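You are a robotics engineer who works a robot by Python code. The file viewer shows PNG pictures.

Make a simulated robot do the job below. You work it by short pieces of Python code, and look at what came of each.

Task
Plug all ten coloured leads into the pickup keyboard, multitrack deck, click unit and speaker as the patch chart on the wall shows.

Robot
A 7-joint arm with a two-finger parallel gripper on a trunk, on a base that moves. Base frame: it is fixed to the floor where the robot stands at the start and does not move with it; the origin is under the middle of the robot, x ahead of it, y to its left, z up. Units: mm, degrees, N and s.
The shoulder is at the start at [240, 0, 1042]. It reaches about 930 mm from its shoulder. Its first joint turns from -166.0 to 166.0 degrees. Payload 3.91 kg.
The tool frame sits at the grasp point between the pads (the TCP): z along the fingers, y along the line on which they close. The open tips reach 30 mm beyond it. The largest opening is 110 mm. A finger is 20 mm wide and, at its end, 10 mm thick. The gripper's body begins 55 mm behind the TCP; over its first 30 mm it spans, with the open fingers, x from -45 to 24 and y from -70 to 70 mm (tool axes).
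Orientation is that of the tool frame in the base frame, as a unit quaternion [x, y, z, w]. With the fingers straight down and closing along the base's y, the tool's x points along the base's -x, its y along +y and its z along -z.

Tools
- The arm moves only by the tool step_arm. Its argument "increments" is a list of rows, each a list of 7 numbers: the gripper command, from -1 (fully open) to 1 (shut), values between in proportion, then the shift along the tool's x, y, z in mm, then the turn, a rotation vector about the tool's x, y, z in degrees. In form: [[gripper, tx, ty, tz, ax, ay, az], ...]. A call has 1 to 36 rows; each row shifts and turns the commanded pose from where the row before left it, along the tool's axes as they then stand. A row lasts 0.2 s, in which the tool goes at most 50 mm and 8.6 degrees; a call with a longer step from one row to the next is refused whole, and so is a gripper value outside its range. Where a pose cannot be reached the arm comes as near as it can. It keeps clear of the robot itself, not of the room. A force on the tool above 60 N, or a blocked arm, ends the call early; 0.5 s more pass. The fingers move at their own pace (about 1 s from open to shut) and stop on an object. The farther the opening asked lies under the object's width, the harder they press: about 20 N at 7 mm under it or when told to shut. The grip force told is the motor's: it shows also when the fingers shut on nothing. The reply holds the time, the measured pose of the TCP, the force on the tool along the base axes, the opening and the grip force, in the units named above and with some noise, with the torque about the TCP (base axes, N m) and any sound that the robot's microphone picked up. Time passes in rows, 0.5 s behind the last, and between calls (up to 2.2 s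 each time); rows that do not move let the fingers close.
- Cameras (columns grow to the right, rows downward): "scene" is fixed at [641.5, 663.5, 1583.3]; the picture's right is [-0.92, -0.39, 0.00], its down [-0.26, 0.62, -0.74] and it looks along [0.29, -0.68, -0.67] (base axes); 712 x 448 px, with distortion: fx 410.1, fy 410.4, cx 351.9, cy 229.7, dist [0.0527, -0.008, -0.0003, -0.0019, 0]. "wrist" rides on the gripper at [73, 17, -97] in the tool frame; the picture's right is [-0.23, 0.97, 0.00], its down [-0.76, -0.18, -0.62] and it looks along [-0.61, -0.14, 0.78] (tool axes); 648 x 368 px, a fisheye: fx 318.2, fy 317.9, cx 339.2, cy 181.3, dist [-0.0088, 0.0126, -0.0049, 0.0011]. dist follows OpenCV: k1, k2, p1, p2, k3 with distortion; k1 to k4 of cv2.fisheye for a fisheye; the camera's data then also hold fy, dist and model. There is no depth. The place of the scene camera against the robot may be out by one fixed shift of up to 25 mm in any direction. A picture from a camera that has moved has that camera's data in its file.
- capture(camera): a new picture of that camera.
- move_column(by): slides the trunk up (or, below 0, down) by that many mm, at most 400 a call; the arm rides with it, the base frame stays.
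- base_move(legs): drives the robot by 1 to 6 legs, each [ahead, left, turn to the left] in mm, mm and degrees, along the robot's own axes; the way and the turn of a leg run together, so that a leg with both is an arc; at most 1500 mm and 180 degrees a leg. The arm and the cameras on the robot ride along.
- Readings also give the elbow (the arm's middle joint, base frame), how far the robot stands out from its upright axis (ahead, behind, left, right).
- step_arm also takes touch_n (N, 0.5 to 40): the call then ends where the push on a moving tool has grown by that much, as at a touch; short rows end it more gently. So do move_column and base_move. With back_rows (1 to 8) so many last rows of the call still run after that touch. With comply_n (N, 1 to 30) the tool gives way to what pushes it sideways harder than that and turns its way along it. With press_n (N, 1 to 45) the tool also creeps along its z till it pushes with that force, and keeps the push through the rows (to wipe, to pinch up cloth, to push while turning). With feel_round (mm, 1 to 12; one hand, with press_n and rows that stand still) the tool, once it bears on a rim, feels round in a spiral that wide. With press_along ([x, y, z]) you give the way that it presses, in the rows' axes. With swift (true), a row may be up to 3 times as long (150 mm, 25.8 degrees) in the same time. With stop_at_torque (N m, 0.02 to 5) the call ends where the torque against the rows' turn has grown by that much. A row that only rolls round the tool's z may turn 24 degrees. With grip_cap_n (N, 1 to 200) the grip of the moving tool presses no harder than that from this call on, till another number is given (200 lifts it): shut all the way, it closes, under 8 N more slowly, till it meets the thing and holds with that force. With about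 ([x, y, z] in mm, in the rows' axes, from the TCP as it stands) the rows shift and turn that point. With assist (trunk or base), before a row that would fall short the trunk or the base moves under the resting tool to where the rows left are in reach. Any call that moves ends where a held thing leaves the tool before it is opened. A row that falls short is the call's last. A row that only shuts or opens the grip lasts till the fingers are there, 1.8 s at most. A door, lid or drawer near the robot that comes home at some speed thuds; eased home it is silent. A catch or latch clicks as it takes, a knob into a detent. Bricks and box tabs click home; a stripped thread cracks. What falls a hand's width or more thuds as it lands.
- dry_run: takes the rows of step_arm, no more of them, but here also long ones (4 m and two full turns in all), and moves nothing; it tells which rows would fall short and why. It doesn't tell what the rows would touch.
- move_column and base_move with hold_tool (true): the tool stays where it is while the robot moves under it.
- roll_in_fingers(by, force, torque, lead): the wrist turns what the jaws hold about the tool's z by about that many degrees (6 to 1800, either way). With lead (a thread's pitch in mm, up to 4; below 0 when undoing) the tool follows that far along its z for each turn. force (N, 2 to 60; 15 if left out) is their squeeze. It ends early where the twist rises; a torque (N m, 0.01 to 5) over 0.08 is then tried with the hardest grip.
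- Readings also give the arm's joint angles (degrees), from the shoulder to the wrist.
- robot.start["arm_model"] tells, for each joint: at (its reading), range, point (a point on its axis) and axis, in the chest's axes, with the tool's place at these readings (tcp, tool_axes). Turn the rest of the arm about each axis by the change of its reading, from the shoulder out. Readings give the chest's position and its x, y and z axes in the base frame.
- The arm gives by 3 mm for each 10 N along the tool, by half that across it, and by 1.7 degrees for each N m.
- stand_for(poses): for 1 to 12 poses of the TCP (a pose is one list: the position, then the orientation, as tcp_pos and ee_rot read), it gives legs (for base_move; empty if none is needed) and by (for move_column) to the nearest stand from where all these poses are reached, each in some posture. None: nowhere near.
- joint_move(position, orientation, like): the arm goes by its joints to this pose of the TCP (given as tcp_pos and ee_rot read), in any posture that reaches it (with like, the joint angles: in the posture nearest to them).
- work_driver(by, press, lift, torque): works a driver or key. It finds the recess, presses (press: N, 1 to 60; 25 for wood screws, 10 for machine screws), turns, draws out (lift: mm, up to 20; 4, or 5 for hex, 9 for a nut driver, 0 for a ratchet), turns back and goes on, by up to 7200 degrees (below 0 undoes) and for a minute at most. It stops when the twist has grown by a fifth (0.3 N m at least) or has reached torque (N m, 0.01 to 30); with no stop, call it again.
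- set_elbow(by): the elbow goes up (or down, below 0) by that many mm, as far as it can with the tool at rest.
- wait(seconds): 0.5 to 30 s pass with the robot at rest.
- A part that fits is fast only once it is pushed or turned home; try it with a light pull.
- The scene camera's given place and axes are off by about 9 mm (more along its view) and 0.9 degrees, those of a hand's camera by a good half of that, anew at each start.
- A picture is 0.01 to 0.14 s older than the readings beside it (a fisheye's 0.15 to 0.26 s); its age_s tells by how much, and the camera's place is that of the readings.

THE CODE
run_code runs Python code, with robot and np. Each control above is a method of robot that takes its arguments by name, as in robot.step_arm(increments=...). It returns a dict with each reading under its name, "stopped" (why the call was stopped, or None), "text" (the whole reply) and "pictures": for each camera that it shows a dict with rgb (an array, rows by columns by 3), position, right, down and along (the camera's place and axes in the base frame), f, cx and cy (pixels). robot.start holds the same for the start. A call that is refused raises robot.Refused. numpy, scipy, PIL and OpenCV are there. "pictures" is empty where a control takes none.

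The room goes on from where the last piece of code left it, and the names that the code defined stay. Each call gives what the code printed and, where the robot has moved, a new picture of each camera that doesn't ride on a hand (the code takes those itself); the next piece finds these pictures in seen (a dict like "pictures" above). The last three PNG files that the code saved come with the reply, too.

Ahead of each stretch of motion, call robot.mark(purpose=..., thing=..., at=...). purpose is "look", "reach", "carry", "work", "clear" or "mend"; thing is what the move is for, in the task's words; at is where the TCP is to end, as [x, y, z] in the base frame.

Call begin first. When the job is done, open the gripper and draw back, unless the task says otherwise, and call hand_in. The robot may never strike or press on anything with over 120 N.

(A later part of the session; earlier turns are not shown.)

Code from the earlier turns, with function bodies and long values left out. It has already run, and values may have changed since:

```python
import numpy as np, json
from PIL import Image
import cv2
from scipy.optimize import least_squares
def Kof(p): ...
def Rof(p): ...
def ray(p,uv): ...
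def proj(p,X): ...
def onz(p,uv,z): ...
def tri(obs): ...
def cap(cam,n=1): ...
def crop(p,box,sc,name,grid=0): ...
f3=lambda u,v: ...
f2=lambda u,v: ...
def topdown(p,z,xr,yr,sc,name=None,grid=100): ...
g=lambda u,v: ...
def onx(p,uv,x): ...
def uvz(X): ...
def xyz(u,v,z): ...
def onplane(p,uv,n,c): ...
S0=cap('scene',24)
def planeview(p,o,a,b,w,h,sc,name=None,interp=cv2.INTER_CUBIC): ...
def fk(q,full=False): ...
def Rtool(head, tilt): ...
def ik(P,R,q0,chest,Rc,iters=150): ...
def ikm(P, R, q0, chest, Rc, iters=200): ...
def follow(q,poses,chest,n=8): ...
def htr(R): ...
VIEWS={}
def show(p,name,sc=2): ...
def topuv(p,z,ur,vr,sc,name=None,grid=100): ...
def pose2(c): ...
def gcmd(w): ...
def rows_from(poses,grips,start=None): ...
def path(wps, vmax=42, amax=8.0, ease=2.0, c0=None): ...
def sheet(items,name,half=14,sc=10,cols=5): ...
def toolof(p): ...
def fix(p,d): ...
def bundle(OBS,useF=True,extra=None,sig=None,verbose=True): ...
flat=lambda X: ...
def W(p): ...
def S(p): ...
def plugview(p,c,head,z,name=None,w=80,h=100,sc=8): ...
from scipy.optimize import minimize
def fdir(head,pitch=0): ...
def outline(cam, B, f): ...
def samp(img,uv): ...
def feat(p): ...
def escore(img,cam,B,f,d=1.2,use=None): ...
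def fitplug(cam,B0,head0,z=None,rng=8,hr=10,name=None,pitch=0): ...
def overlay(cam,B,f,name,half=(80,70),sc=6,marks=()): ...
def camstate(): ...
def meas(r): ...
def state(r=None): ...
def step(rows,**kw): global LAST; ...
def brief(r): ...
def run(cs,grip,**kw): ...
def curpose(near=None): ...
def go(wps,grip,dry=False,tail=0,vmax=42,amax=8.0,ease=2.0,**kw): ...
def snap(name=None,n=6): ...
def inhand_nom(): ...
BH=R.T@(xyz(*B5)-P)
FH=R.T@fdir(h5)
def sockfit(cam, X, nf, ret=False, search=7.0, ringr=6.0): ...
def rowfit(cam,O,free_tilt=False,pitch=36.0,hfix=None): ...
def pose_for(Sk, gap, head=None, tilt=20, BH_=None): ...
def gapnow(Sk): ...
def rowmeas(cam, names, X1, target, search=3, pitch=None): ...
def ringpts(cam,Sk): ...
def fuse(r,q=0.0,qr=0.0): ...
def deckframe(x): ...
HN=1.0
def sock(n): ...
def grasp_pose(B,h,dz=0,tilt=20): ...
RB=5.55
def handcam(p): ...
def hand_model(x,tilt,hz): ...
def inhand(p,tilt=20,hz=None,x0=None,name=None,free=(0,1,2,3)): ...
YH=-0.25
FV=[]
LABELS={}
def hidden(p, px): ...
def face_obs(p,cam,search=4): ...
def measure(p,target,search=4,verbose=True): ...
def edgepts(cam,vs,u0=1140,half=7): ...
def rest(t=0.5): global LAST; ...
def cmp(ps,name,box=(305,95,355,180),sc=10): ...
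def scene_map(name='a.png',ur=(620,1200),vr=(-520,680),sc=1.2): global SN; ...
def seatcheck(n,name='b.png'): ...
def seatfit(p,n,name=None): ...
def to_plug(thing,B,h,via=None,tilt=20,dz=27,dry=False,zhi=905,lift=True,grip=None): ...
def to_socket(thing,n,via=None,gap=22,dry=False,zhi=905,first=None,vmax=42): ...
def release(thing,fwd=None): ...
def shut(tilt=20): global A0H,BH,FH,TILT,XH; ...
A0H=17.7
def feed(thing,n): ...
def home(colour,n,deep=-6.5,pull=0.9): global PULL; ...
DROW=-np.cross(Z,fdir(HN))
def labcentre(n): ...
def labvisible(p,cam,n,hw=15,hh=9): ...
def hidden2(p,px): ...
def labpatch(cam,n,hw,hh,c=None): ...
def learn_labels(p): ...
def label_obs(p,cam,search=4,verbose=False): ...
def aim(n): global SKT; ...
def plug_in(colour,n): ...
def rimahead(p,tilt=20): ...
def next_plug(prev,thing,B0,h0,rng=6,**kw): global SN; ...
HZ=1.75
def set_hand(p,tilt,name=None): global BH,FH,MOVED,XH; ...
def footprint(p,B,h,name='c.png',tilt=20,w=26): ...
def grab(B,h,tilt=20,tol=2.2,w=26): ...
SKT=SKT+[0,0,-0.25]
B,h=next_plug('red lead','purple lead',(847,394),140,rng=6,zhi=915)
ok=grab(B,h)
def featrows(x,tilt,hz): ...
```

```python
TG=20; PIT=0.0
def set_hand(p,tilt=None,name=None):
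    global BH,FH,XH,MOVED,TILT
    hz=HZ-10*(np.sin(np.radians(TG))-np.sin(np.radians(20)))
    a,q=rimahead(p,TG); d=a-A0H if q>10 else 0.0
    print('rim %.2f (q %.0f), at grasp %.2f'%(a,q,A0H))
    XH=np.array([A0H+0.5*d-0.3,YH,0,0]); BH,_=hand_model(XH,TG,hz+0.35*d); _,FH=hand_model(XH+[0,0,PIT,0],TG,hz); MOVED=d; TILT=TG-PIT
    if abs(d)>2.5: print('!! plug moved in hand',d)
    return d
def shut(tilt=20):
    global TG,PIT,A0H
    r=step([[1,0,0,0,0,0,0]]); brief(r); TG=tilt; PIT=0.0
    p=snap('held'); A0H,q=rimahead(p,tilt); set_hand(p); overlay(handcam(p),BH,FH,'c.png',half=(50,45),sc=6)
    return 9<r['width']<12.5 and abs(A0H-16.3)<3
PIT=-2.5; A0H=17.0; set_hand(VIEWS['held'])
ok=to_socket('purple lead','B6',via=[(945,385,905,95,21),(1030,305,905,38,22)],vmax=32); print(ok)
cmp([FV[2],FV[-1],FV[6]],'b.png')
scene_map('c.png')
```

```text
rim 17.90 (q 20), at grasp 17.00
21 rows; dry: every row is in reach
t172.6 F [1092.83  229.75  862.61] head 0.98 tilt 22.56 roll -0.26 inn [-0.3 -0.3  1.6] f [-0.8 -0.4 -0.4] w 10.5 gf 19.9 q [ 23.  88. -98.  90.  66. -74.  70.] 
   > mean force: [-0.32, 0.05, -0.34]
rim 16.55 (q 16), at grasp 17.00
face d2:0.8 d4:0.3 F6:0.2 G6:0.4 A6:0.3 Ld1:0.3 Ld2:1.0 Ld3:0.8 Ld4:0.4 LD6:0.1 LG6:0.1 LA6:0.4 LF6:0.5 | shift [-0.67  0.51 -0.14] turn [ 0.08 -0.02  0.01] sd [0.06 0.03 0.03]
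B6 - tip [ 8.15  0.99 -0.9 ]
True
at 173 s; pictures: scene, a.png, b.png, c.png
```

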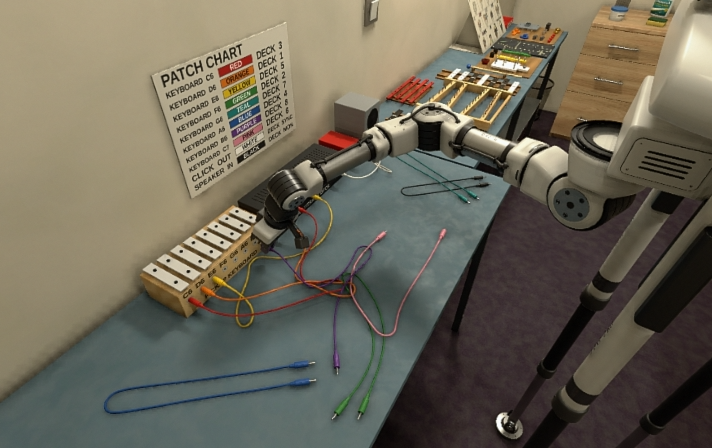

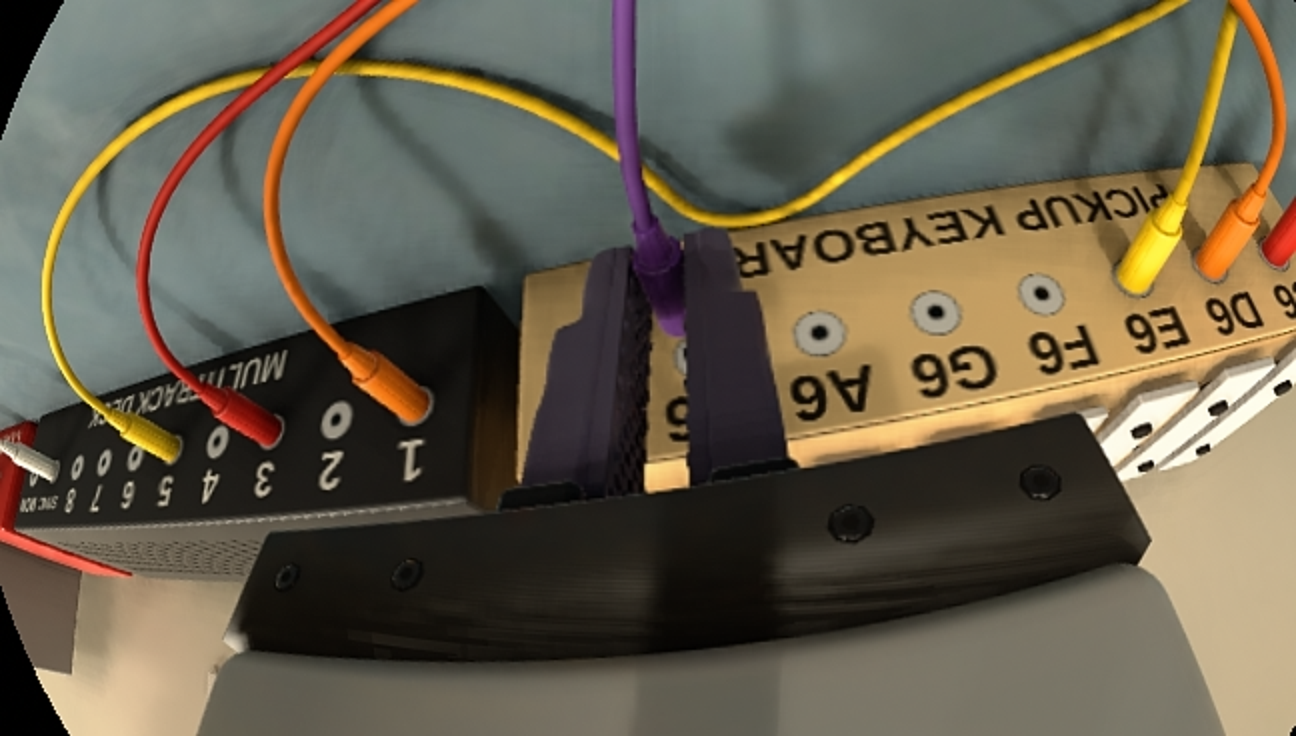

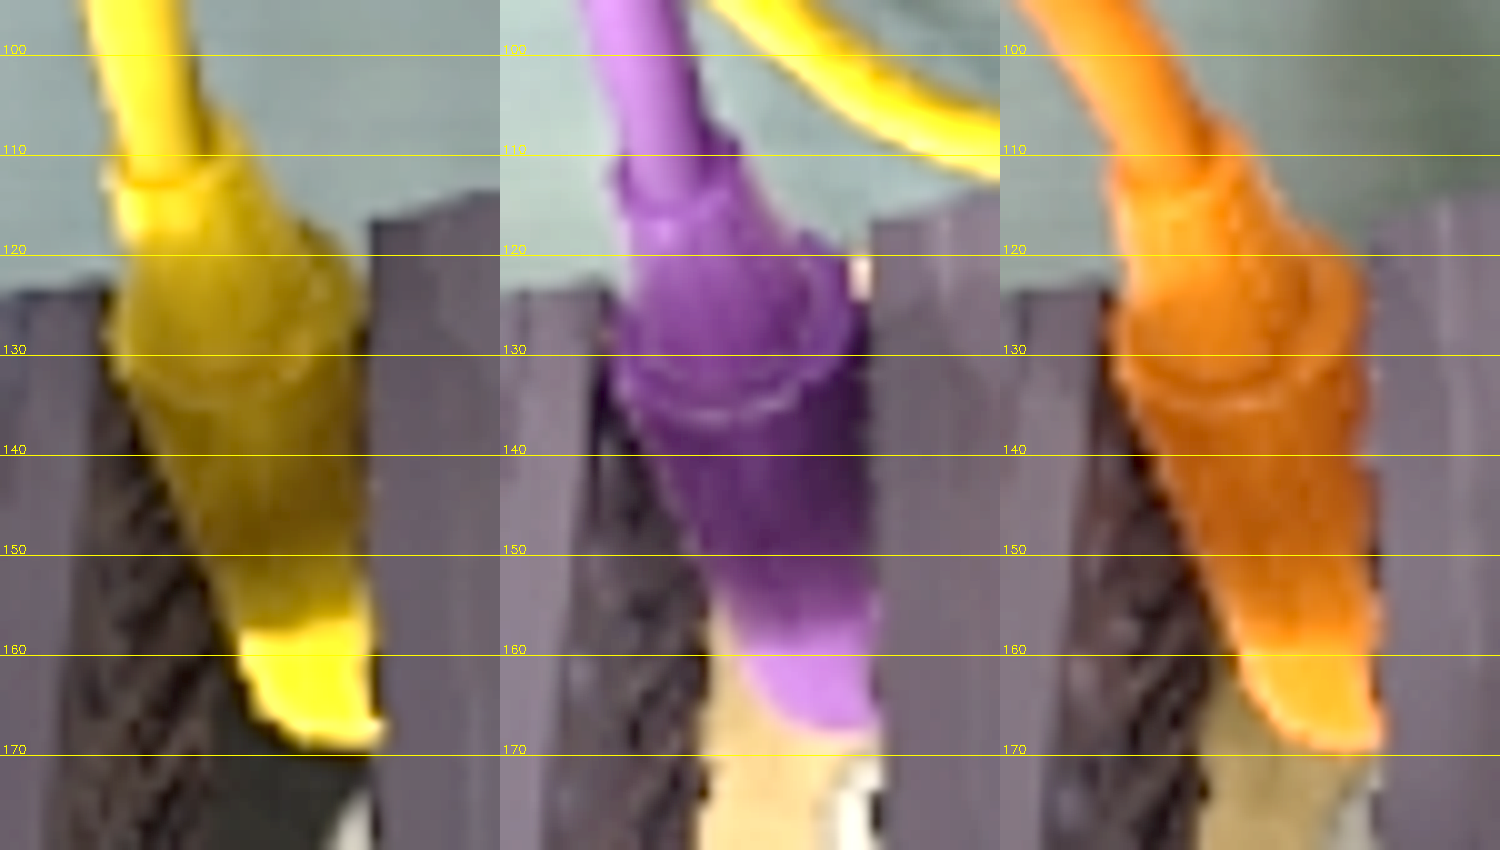

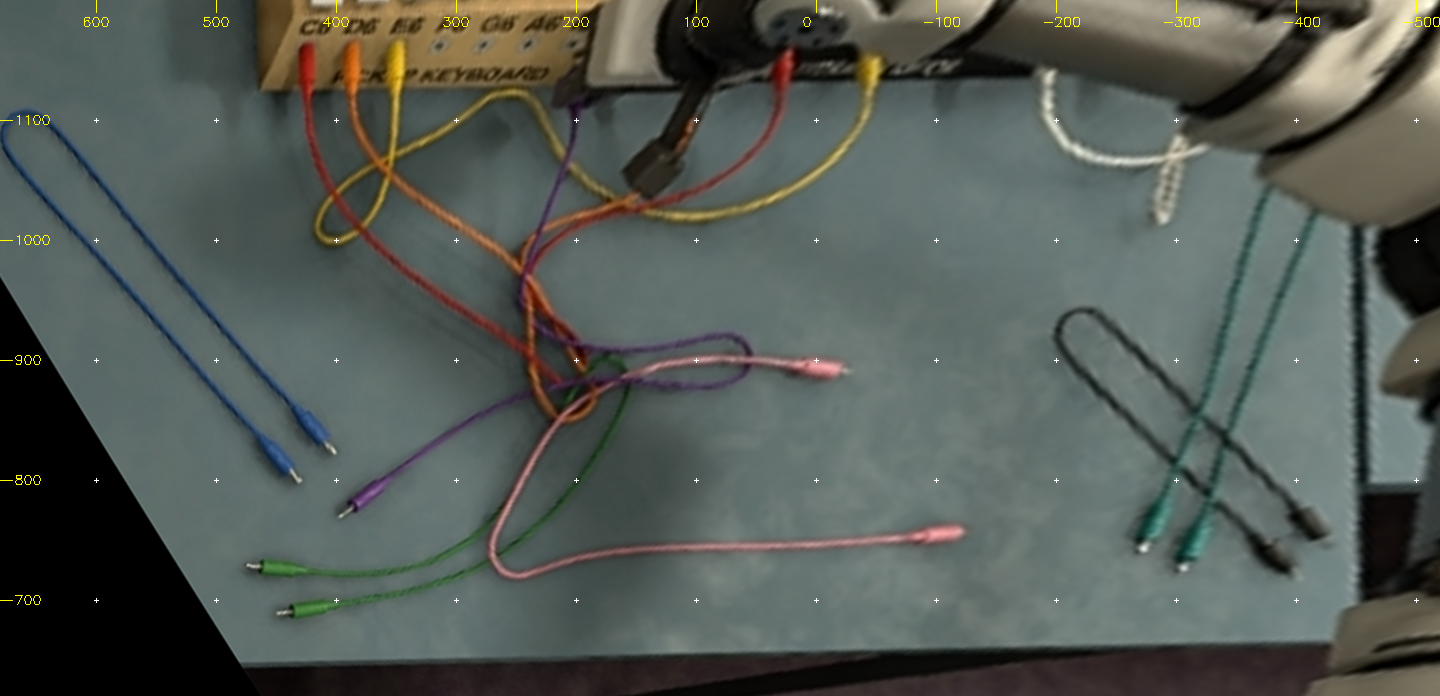

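```python
PIT=-3.1; A0H=16.6; set_hand(FV[-1])
ok=plug_in('purple','B6')
ps=[robot.capture(camera='scene')['pictures']['scene']['rgb'].astype(np.float32) for _ in range(30)]
G=np.mean(ps,0)@np.array([.299,.587,.114],np.float32)
Sc=S(S0); nW=fdir(HN); cW=xyz(1275,0,0)@nW
digs={}
for k in '12345678':
    t=LABELS['d'+k][0]; t=(t-np.percentile(t,20))/(np.percentile(t,98)-np.percentile(t,20)); t=np.clip(t,0,1); t[t<.15]=0
    ys,xs=np.nonzero(t>.5); digs[k]=(t.astype(np.float32),(xs.min()+xs.max())/2,(ys.min()+ys.max())/2,ys.max()-ys.min())
rowsuv={'red':(840,212),'orange':(849,275),'yellow':(856,335),'green':(862,392),'teal':(869,447),'blue':(874,502),'purple':(879,555),'pink':(884,605)}
for nm,(a,b) in rowsuv.items():
    uv=np.array([140+(a+.5)/6-.5,10+(b+.5)/6-.5]); X0=onplane(Sc,uv,nW,cW); c=uv.round().astype(int); hw,hh,ss=4,4,5
    gx,gy=np.meshgrid(np.arange(-(hw+2)*ss,(hw+2)*ss+1)/ss+c[0],np.arange(-(hh+2)*ss,(hh+2)*ss+1)/ss+c[1])
    X=onplane(Sc,np.c_[gx.ravel(),gy.ravel()],nW,cW)-X0; sx=(X@DROW).reshape(gx.shape); sz=X[:,2].reshape(gx.shape)
    obs=G[c[1]-hh:c[1]+hh+1,c[0]-hw:c[0]+hw+1]; out={}
    for k,(t,cx_,cy_,ht) in digs.items():
        def cost(x):
            sc_=ht/x[2]; m=cv2.remap(t,(cx_+(sx-x[0])*sc_).astype(np.float32),(cy_-(sz-x[1])*sc_).astype(np.float32),cv2.INTER_LINEAR)
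            m=cv2.GaussianBlur(m,(0,0),ss*.5)[2*ss:-2*ss:ss,2*ss:-2*ss:ss] if False else cv2.GaussianBlur(m,(0,0),ss*.5)[2*ss::ss,2*ss::ss][:2*hh+1,:2*hw+1]
            return np.corrcoef(m.ravel(),obs.ravel())[0,1]+.001*(x[2]-17)**2
        out[k]=-min(minimize(cost,[dx,0,17],method='Nelder-Mead',options=dict(initial_simplex=np.array([dx,0,17])+np.vstack([np.zeros(3),np.eye(3)*2]))).fun for dx in (-2,2))
    print(nm,sorted(((round(v,3),k) for k,v in out.items()),reverse=True)[:4])
```

```text
rim 16.55 (q 16), at grasp 16.60
t174.1 F [1105.46  230.74  861.61] head 1.01 tilt 23.09 roll 0.04 inn [ 0.8 -0.3  0.5] f [-2.7  0.6 -0.6] w 10.5 gf 20.1 q [ 23.  87. -98.  88.  66. -73.  69.] 
gap 9.8
t177.3 F [1113.69  230.94  861.42] head 1.05 tilt 23.14 roll 0.08 inn [-0.5 -0.2 -0.1] f [1.4 1.1 1. ] w 10.5 gf 20.2 q [ 22.  87. -98.  85.  66. -72.  68.] 
   > mean force: [1.64, 2.12, 1.05]
   > heard: snap
socket - barrel front [ 0.15 -0.05 -0.18] sd [0.05 0.03 0.03]
pull 1.3
SEATED purple B6
red [(np.float64(0.98), '3'), (np.float64(0.889), '1'), (np.float64(0.888), '8'), (np.float64(0.886), '2')]
orange [(np.float64(0.966), '1'), (np.float64(0.857), '2'), (np.float64(0.848), '3'), (np.float64(0.835), '7')]
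yellow [(np.float64(0.964), '5'), (np.float64(0.924), '6'), (np.float64(0.896), '8'), (np.float64(0.873), '3')]
green [(np.float64(0.949), '2'), (np.float64(0.835), '7'), (np.float64(0.829), '3'), (np.float64(0.803), '8')]
teal [(np.float64(0.963), '7'), (np.float64(0.841), '2'), (np.float64(0.752), '3'), (np.float64(0.733), '8')]
blue [(np.float64(0.97), '4'), (np.float64(0.886), '6'), (np.float64(0.88), '8'), (np.float64(0.872), '3')]
purple [(np.float64(0.969), '8'), (np.float64(0.946), '6'), (np.float64(0.933), '5'), (np.float64(0.915), '3')]
pink [(np.float64(0.957), '6'), (np.float64(0.952), '8'), (np.float64(0.935), '5'), (np.float64(0.894), '3')]
at 177 s; pictures: scene, b.png
```

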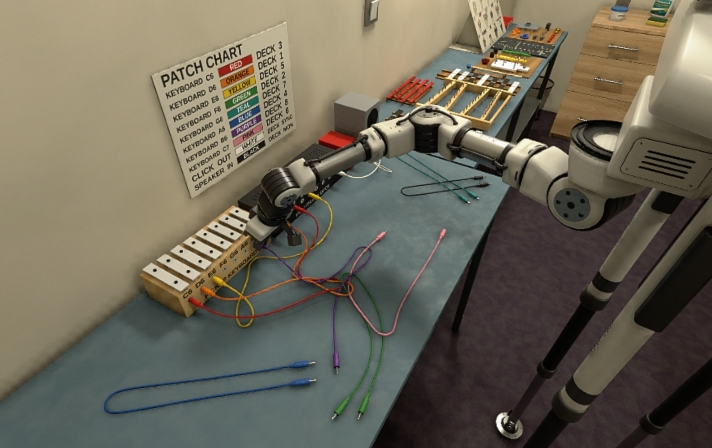

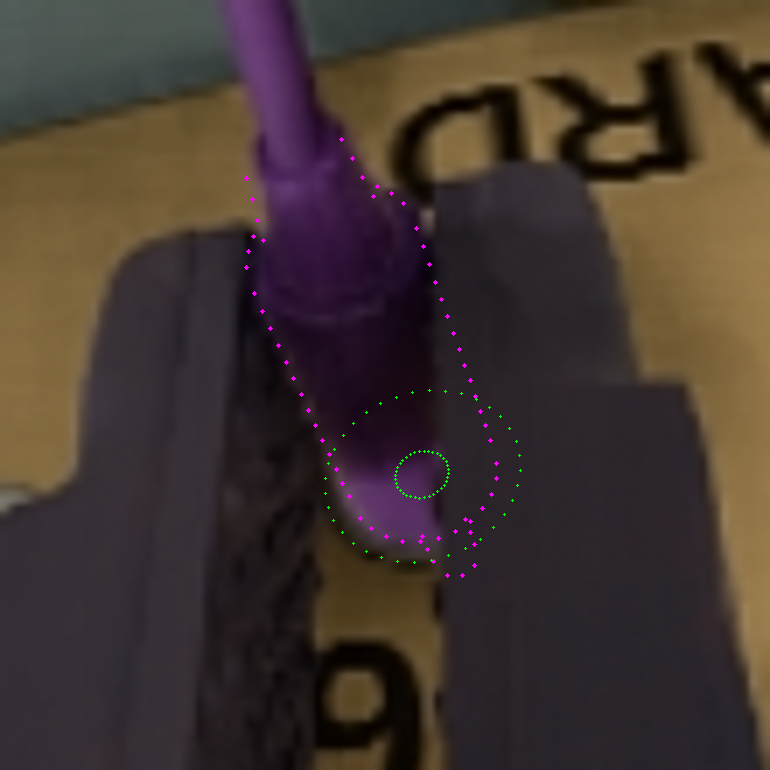

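```python
ROWS=[]
for i,(nm,(a,b)) in enumerate(rowsuv.items()):
    uv=np.array([140+(a+.5)/6-.5,10+(b+.5)/6-.5]); X0=onplane(Sc,uv,nW,cW); c=uv.round().astype(int); hw,hh,ss,pad=3,4,5,4
    gx,gy=np.meshgrid(np.arange(-(hw+pad)*ss,(hw+pad)*ss+1)/ss+c[0],np.arange(-(hh+pad)*ss,(hh+pad)*ss+1)/ss+c[1])
    X=onplane(Sc,np.c_[gx.ravel(),gy.ravel()],nW,cW)
    ROWS.append(((X@DROW).reshape(gx.shape),X[:,2].reshape(gx.shape),G[c[1]-hh:c[1]+hh+1,c[0]-hw:c[0]+hw+1],X0)); print(nm,uvz(X0))
s0=np.mean([r_[3]@DROW for r_ in ROWS]); zz=np.polyfit(range(8),[r_[3][2] for r_ in ROWS],1)
def model(x,i,k):
    sx,sz,obs,_=ROWS[i]; t,cx_,cy_,ht=digs[k]; sc_=digs['8'][3]/x[4]
    m=cv2.remap(t,(cx_+(sx-s0-x[0]-x[1]*i-x[8]*(k=='1'))*sc_/x[9]).astype(np.float32),(cy_-(sz-zz[1]-x[2]-(zz[0]+x[3])*i)*sc_).astype(np.float32),cv2.INTER_LINEAR)
    a=cv2.GaussianBlur(m,(0,0),ss*abs(x[5])+.01); a=a+x[6]*(a-cv2.GaussianBlur(a,(0,0),ss*1.2)); a=a+x[7]*a*a
    m=a[pad*ss::ss,pad*ss::ss][:2*hh+1,:2*hw+1]
    A=np.c_[m.ravel(),np.ones(m.size)]; co=np.linalg.lstsq(A,obs.ravel(),rcond=None)[0]
    return (A@co).reshape(obs.shape),obs
for hyp in ('31527486','31527468'):
    f=lambda x:np.concatenate([np.subtract(*model(x,i,k)).ravel() for i,k in enumerate(hyp)])
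    sol=least_squares(f,[0,0,0,0,17,.5,.3,0,0,1],diff_step=None,x_scale=[1,.2,1,.2,1,.1,.3,.3,1,.1],jac=lambda x:np.array([(f(x+d)-f(x-d))/(2*d.max()) for d in np.diag([.2,.04,.2,.04,.2,.03,.05,.05,.2,.02])]).T)
    print(hyp,sol.x,[round(float(np.sqrt(np.mean(np.subtract(*model(sol.x,i,k))**2))),1) for i,k in enumerate(hyp)])
    if hyp=='31527486': xb=sol.x
tiles=[np.hstack([model(xb,i,'8')[1],model(xb,i,'8')[0],model(xb,i,'6')[0]]) for i in (6,7)]
Image.fromarray(np.clip((np.vstack(tiles)-60)*2,0,255).astype(np.uint8)).resize((21*40,18*40),Image.BICUBIC).save('a.png')
```

```text
red [1276.86 -106.54 1220.59]
orange [1276.88 -107.87 1194.22]
yellow [1276.89 -108.15 1168.48]
green [1276.88 -107.98 1143.32]
teal [1276.9  -108.67 1117.95]
blue [1276.88 -107.98 1092.23]
purple [1276.88 -107.44 1066.6 ]
pink [1276.87 -107.13 1041.58]
31527486 [-0.12 -0.13  0.81  0.15 17.19  0.41  0.55 -0.26  0.22  0.98] [7.4, 6.1, 8.4, 9.4, 6.2, 8.3, 7.0, 8.3]
31527468 [-0.13 -0.12  0.81  0.15 17.19  0.41  0.49 -0.3   0.23  0.98] [7.3, 6.2, 8.3, 9.4, 6.2, 8.3, 11.1, 9.2]
at 177 s; pictures: a.png
```

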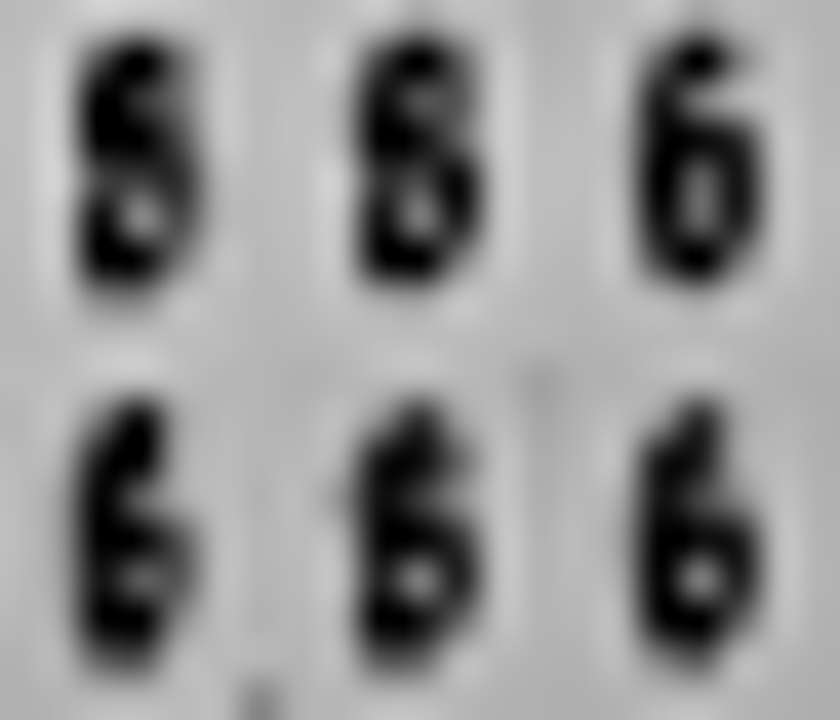

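```python
scene_map('c.png')
B,h=next_plug('purple lead','pink lead',(891,-22),-97,rng=8,zhi=910)
footprint(VIEWS['pre'],B,h)
```

```text
plug front [891.78 -13.17 826.6 ] head -96.5 score 5.19
t178.0 F [1114.16  230.48  860.92] head 1.10 tilt 23.10 roll 0.05 inn [-0.1 -1.9 -1.8] f [ 0.1 -0.6  0.6] w 26.0 gf 0.1 q [ 22.  87. -98.  85.  66. -72.  68.] 
15 rows; dry: every row is in reach
t181.7 F [894.24   3.34 850.13] head -96.44 tilt 20.01 roll 0.04 inn [ 1.   0.9 -0.7] f [-0.9  1.5  0. ] w 26.0 gf 0.1 q [  51.   88. -101.  119.   78. -100.  165.] 
   > mean force: [-0.33, -0.13, -0.43]
plug front [892.37 -14.37 826.6 ] head -97.9 score 5.36
at 182 s; pictures: scene, a.png, b.png, c.png
```

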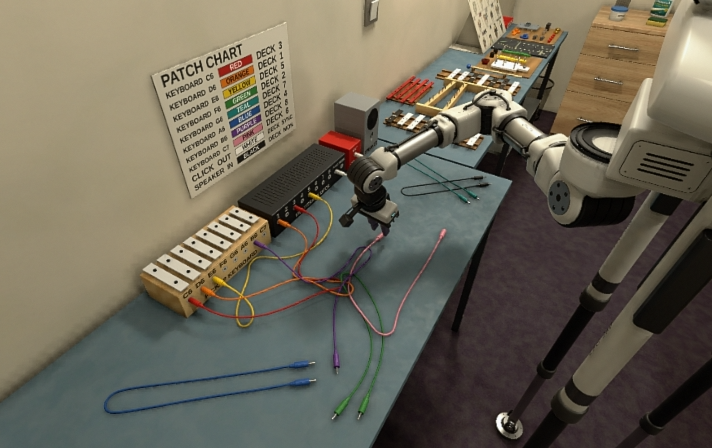

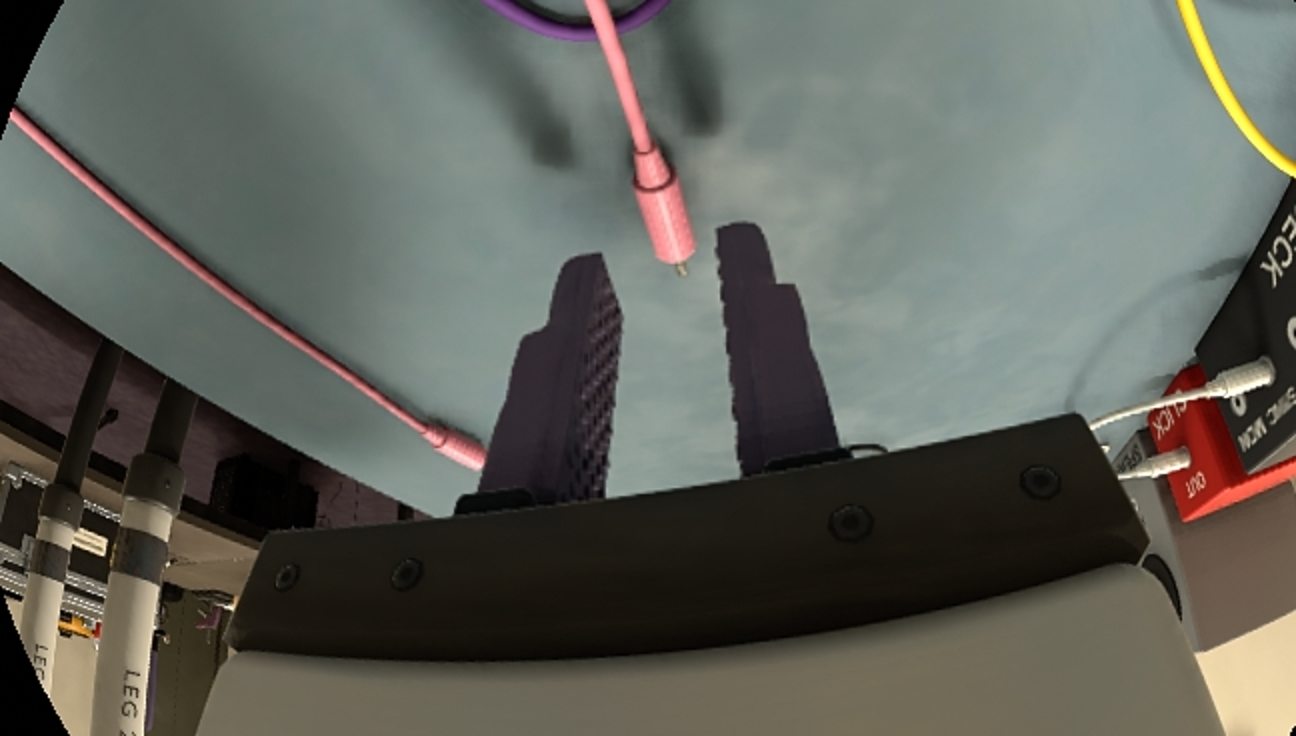

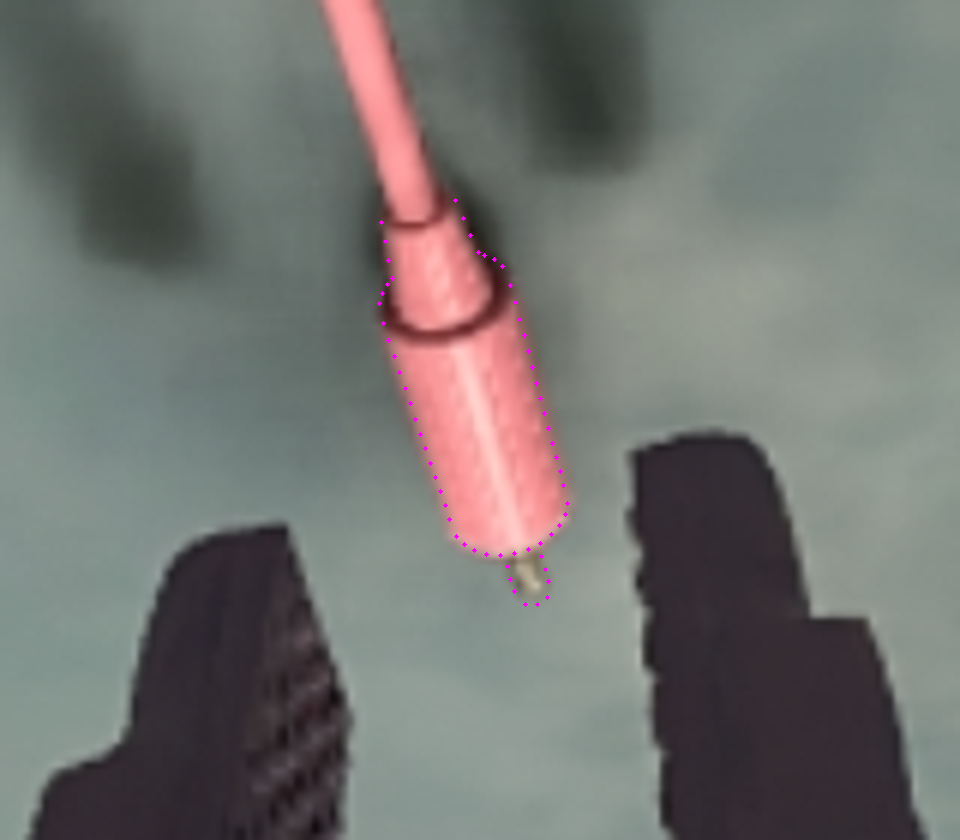

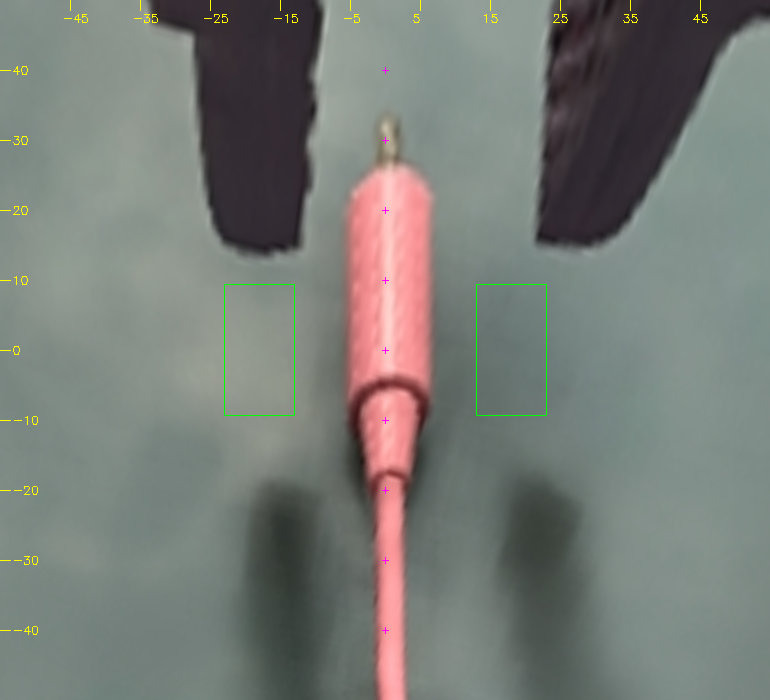

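```python
if grab(B,h):
    ok=to_socket('pink lead','d6',via=[(985,-28,888,-48,20)],vmax=30); print(ok)
    cmp([FV[2],FV[-1],FV[6]],'b.png')
scene_map('c.png')
```

```text
t184.4 F [894.27   1.2  823.54] head -97.79 tilt 19.98 roll 0.01 inn [-0.7 -0.7  0. ] f [ 0.2 -0.1 -0.1] w 26.0 gf 0.0 q [  51.   87. -104.  118.   75.  -98.  166.] STOP
   > stopped in row 11: the force on the tool changed by as much as was asked; the commanded pose now lies on the row's line, as far along as the tool got
t185.1 F [894.14   1.08 823.56] head -97.77 tilt 19.98 roll 0.02 inn [-0.4 -0.4  0. ] f [-0.1 -0.6 -0.2] w 11.0 gf 19.6 q [  51.   87. -104.  118.   75.  -98.  166.] 
   > mean force: [0.29, -0.21, 0.08]
rim 16.45 (q 27), at grasp 16.45
15 rows; dry: every row is in reach
t189.2 F [1098.08  -39.61  861.36] head 0.66 tilt 20.08 roll 0.23 inn [-0.9  0.4 -1.7] f [-0.6  0.   0.2] w 11.0 gf 19.8 q [  54.   90. -100.   95.   76.  -65.   45.] 
   > mean force: [-0.1, 0.23, -0.24]
rim 16.20 (q 78), at grasp 16.45
face d2:0.2 d4:0.0 d8:0.6 MON:0.3 Ld1:0.6 Ld2:0.4 Ld3:0.9 Ld4:0.4 Ld8:0.7 LSYNC:0.4 LMON:0.6 Ld5:0.1 LOUT:0.8 | shift [-0.32  0.77  0.55] turn [-0.11  0.06  0.15] sd [0.04 0.03 0.03]
d6 - tip [8.33 0.81 1.68]
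True
at 189 s; pictures: scene, a.png, b.png, c.png
```

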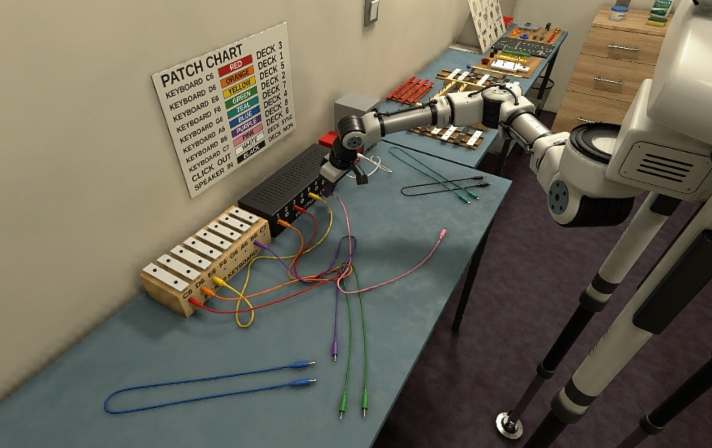

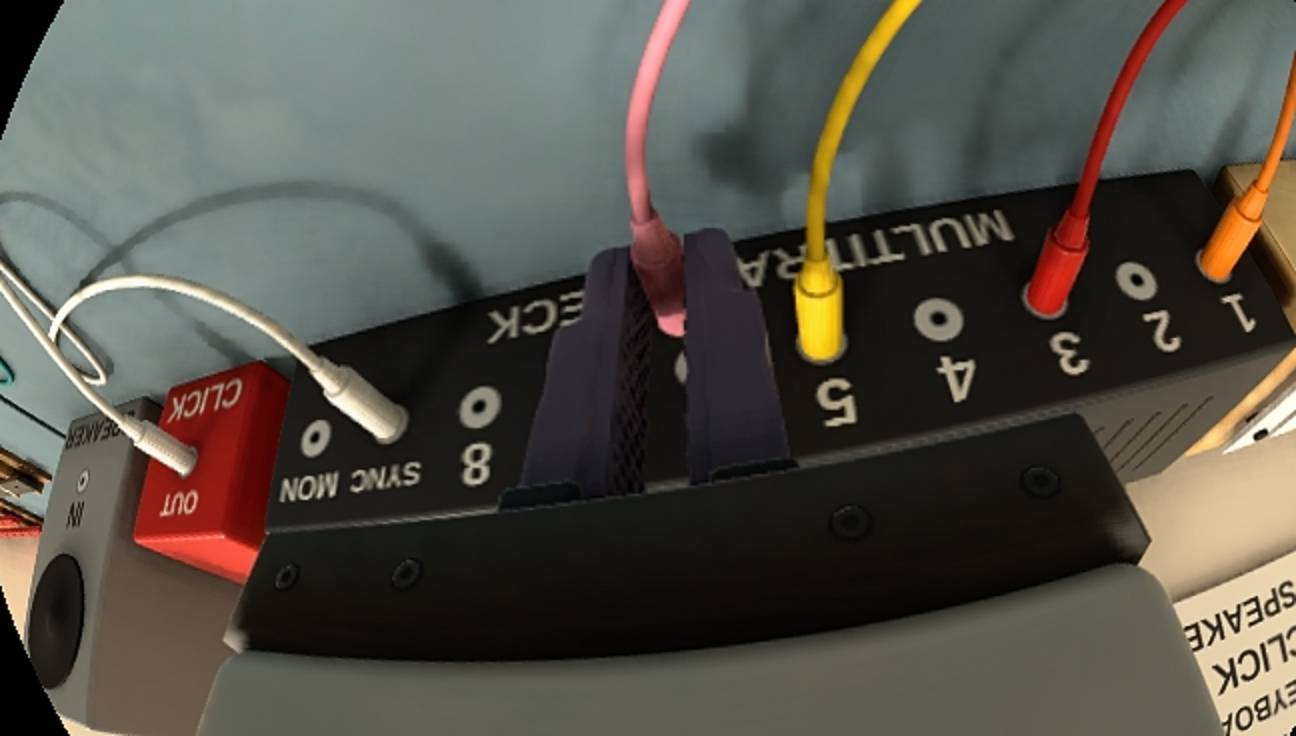

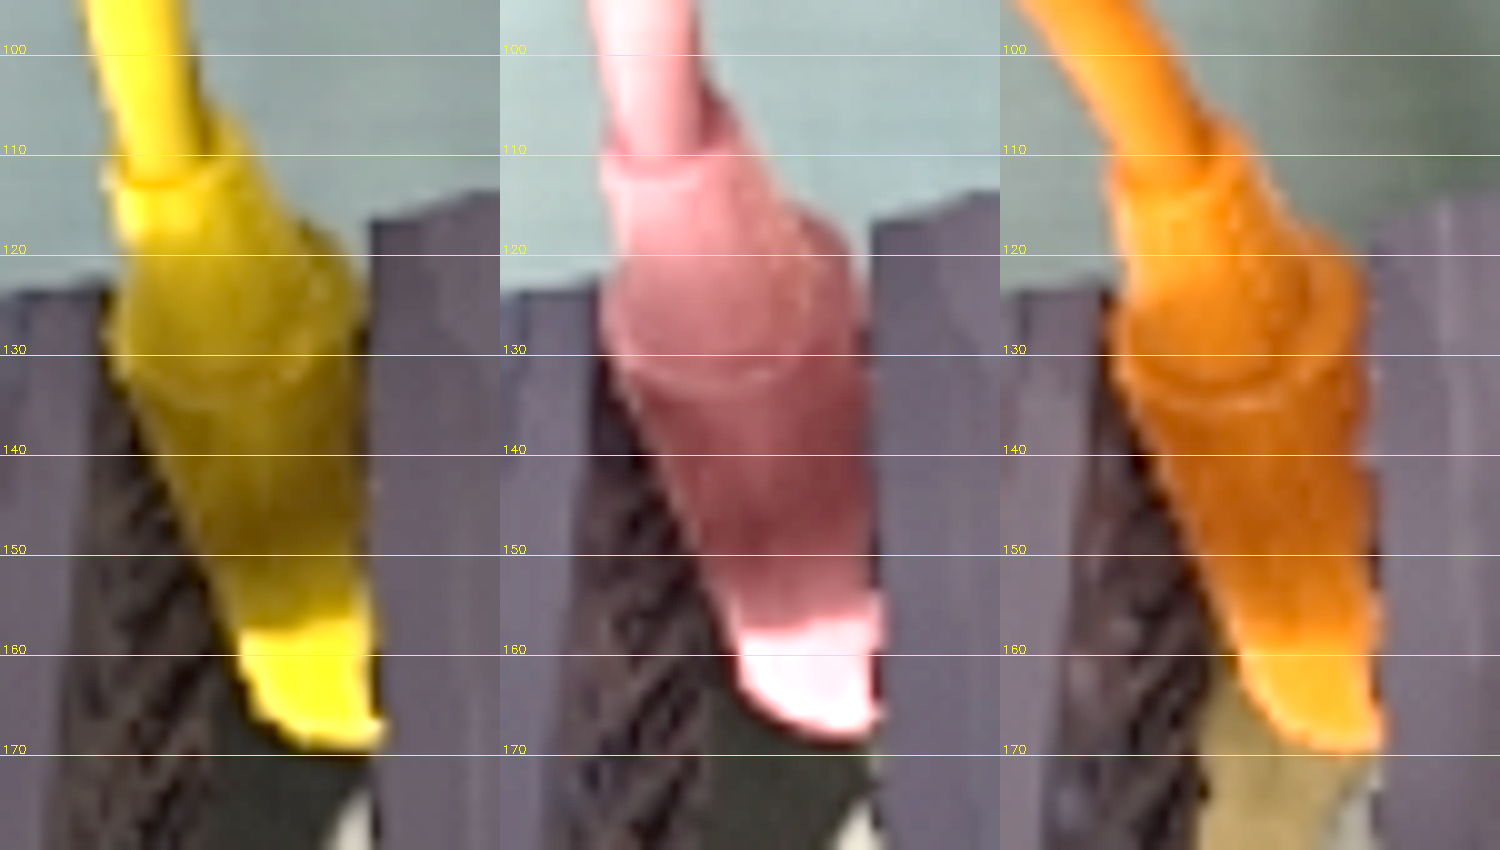

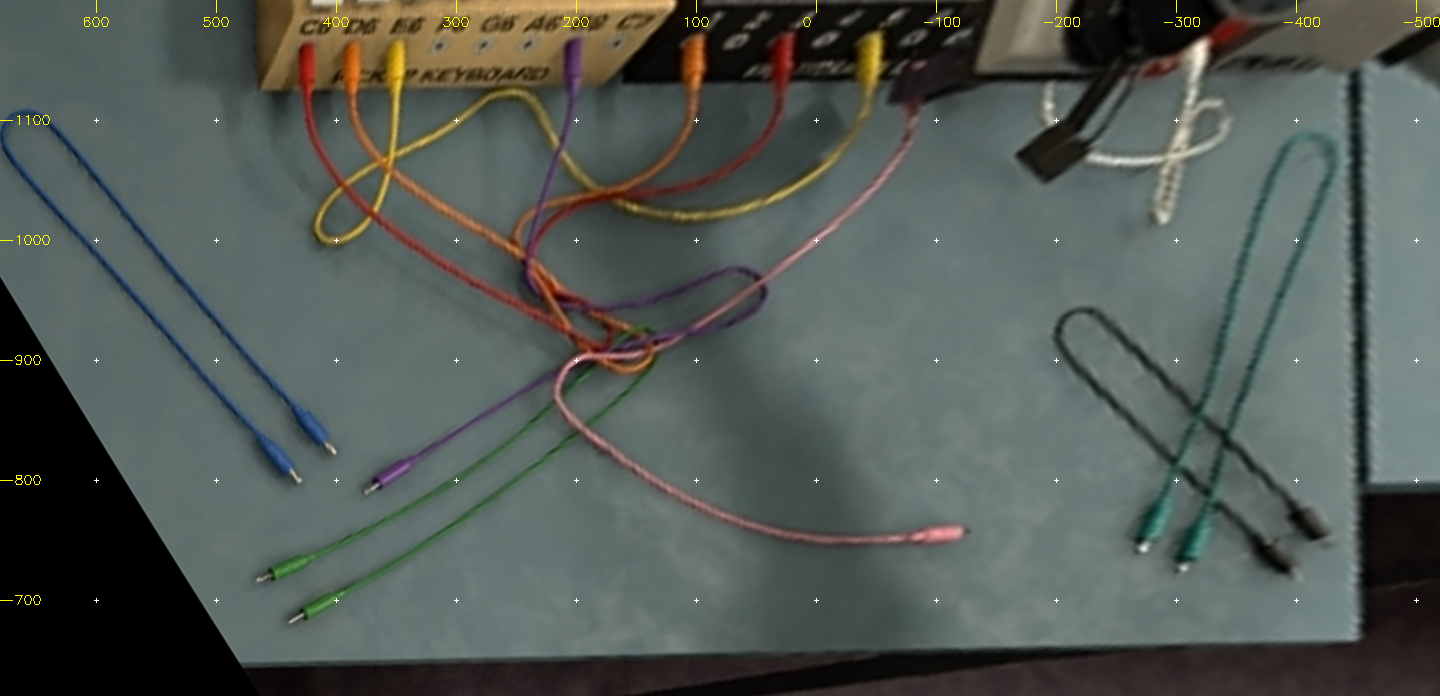

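```python
if plug_in('pink','d6'):
    scene_map('c.png')
    B,h=next_plug('pink lead','purple lead',(797,362),122,rng=14,zhi=925)
    footprint(VIEWS['pre'],B,h)
```

```text
t190.7 F [1110.17  -39.28  862.62] head 1.02 tilt 19.92 roll -0.09 inn [-0.5 -0.8 -1.1] f [-0.5  1.3 -0.2] w 11.0 gf 19.8 q [  52.   91. -100.   92.   77.  -65.   43.] 
gap 10.3
t193.9 F [1119.04  -38.91  863.22] head 1.00 tilt 20.00 roll -0.00 inn [ 0.3 -1.4  1.3] f [ 3.   1.1 -5.9] w 11.0 gf 19.7 q [  51.   90. -100.   89.   77.  -65.   41.] 
   > mean force: [2.05, 1.1, -5.1]
   > heard: snap
socket - barrel front [-0.21  0.13 -0.49] sd [0.04 0.03 0.03]
pull 1.9
SEATED pink d6
plug front [796.64 365.74 826.6 ] head 124.9 score 5.30
t194.9 F [1120.03  -38.54  863.77] head 1.04 tilt 19.93 roll -0.01 inn [1.  1.3 2. ] f [-0.2 -0.4 -1. ] w 25.9 gf 0.0 q [  51.   90. -100.   90.   77.  -65.   41.] 
19 rows; dry: every row is in reach
t199.4 F [805.92 352.63 850.47] head 124.94 tilt 19.90 roll 0.17 inn [ 0.2  0.1 -0.1] f [-0.5  0.5 -0.1] w 25.9 gf 0.0 q [ 21.  85. -98. 113.  94. -68. -35.] 
   > mean force: [-0.03, 0.18, 0.07]
plug front [798.17 367.3  826.6 ] head 123.2 score 5.44
at 199 s; pictures: scene, a.png, b.png, c.png
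```

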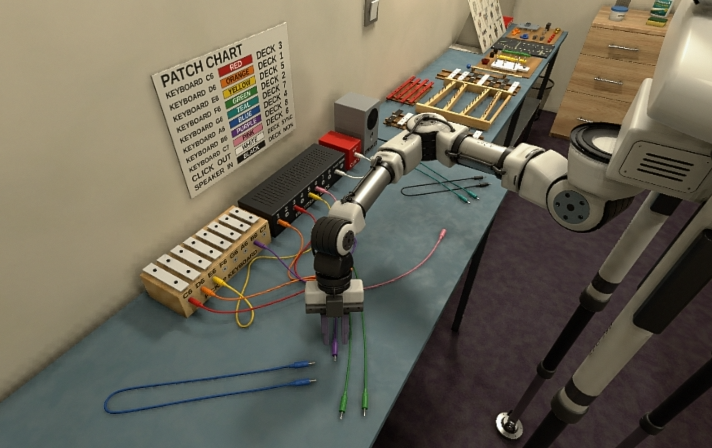

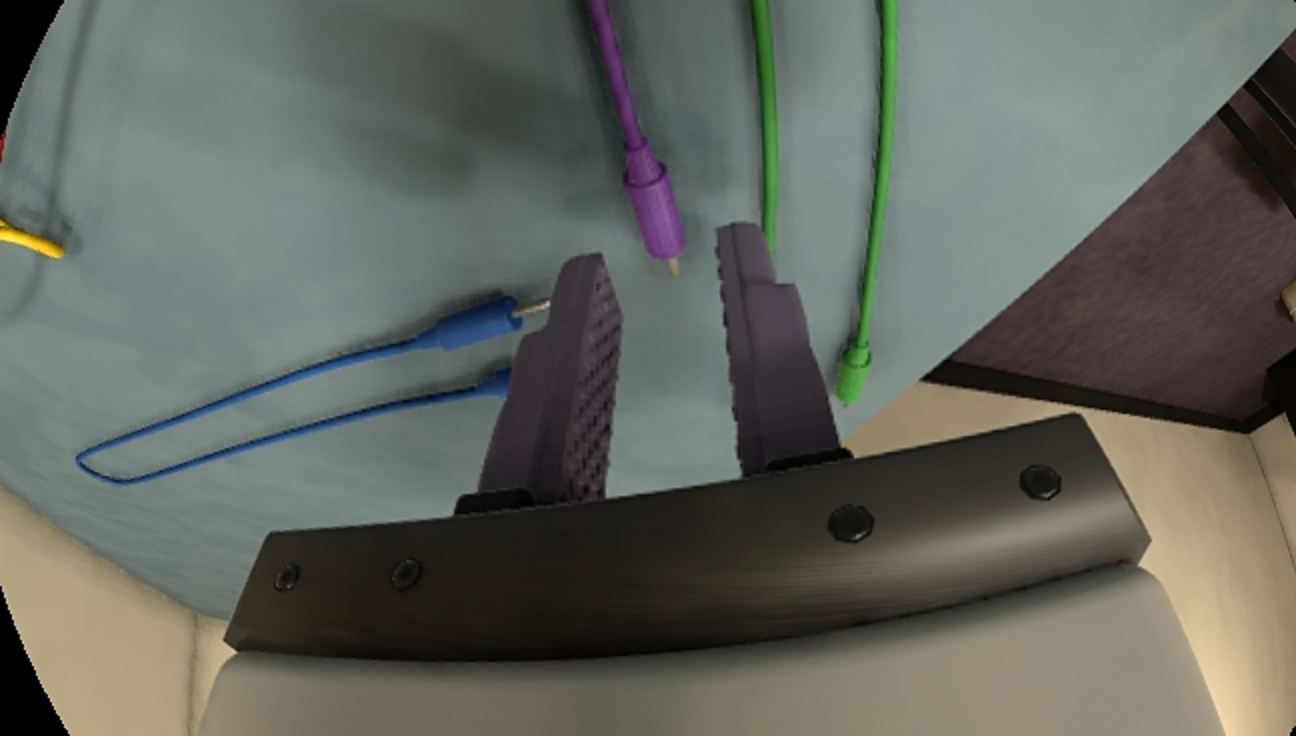

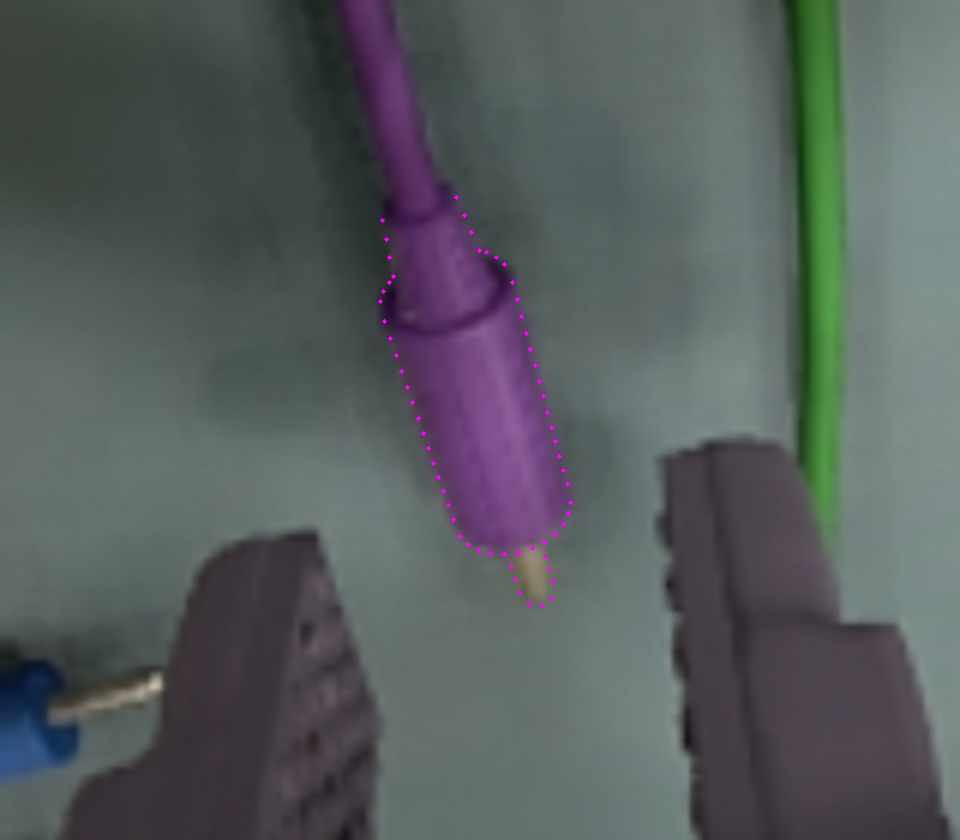

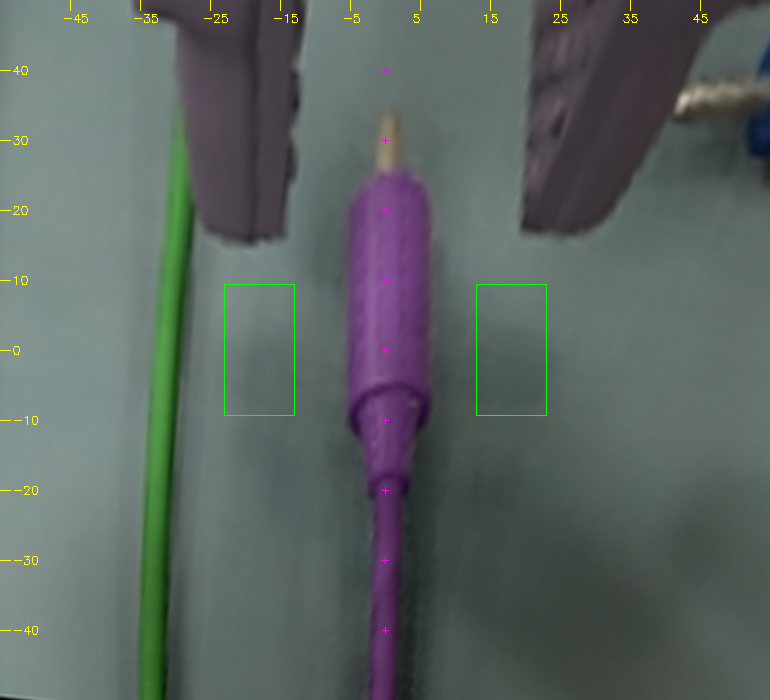

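```python
if grab(B,h):
    ok=to_socket('purple lead','d8',via=[(890,335,905,92,20),(995,235,925,42,20),(1035,70,920,2,20),(1052,-72,900,-6,20)],vmax=30); print(ok)
    cmp([FV[2],FV[-1],FV[6]],'b.png')
scene_map('c.png')
```

```text
t201.9 F [807.04 353.6  823.  ] head 123.21 tilt 19.90 roll -0.16 inn [ 0.  -0.7  0. ] f [-0.3  0.2 -0.4] w 25.9 gf 0.0 q [  21.   83. -101.  112.   90.  -66.  -34.] STOP
   > stopped in row 10: the force on the tool changed by as much as was asked; the commanded pose now lies on the row's line, as far along as the tool got
t202.7 F [806.87 353.62 822.89] head 123.23 tilt 19.88 roll -0.22 inn [-0.6  0.  -0.2] f [ 0.1 -0.1 -0.4] w 10.6 gf 19.6 q [  21.   83. -101.  112.   90.  -66.  -33.] 
   > mean force: [-0.13, 0.0, 0.12]
rim 15.60 (q 18), at grasp 15.60
24 rows; dry: every row is in reach
t209.0 F [1099.34 -110.93  862.1 ] head 0.90 tilt 19.86 roll 0.03 inn [-1.5 -1.2 -0.4] f [-0.2  0.5  0. ] w 10.9 gf 20.2 q [  60.   91. -100.   91.   80.  -63.   34.] 
   > mean force: [0.11, 0.56, -0.53]
rim 16.50 (q 40), at grasp 15.60
face d2:0.2 d4:0.7 d7:0.1 MON:0.2 Ld3:0.5 Ld4:0.4 Ld7:0.7 LMON:0.6 Ld5:0.7 Ld6:0.5 LOUT:0.5 | shift [0.09 0.46 0.34] turn [-0.    0.05 -0.  ] sd [0.05 0.03 0.03]
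d8 - tip [8.97 1.72 0.45]
True
at 209 s; pictures: scene, a.png, b.png, c.png
```

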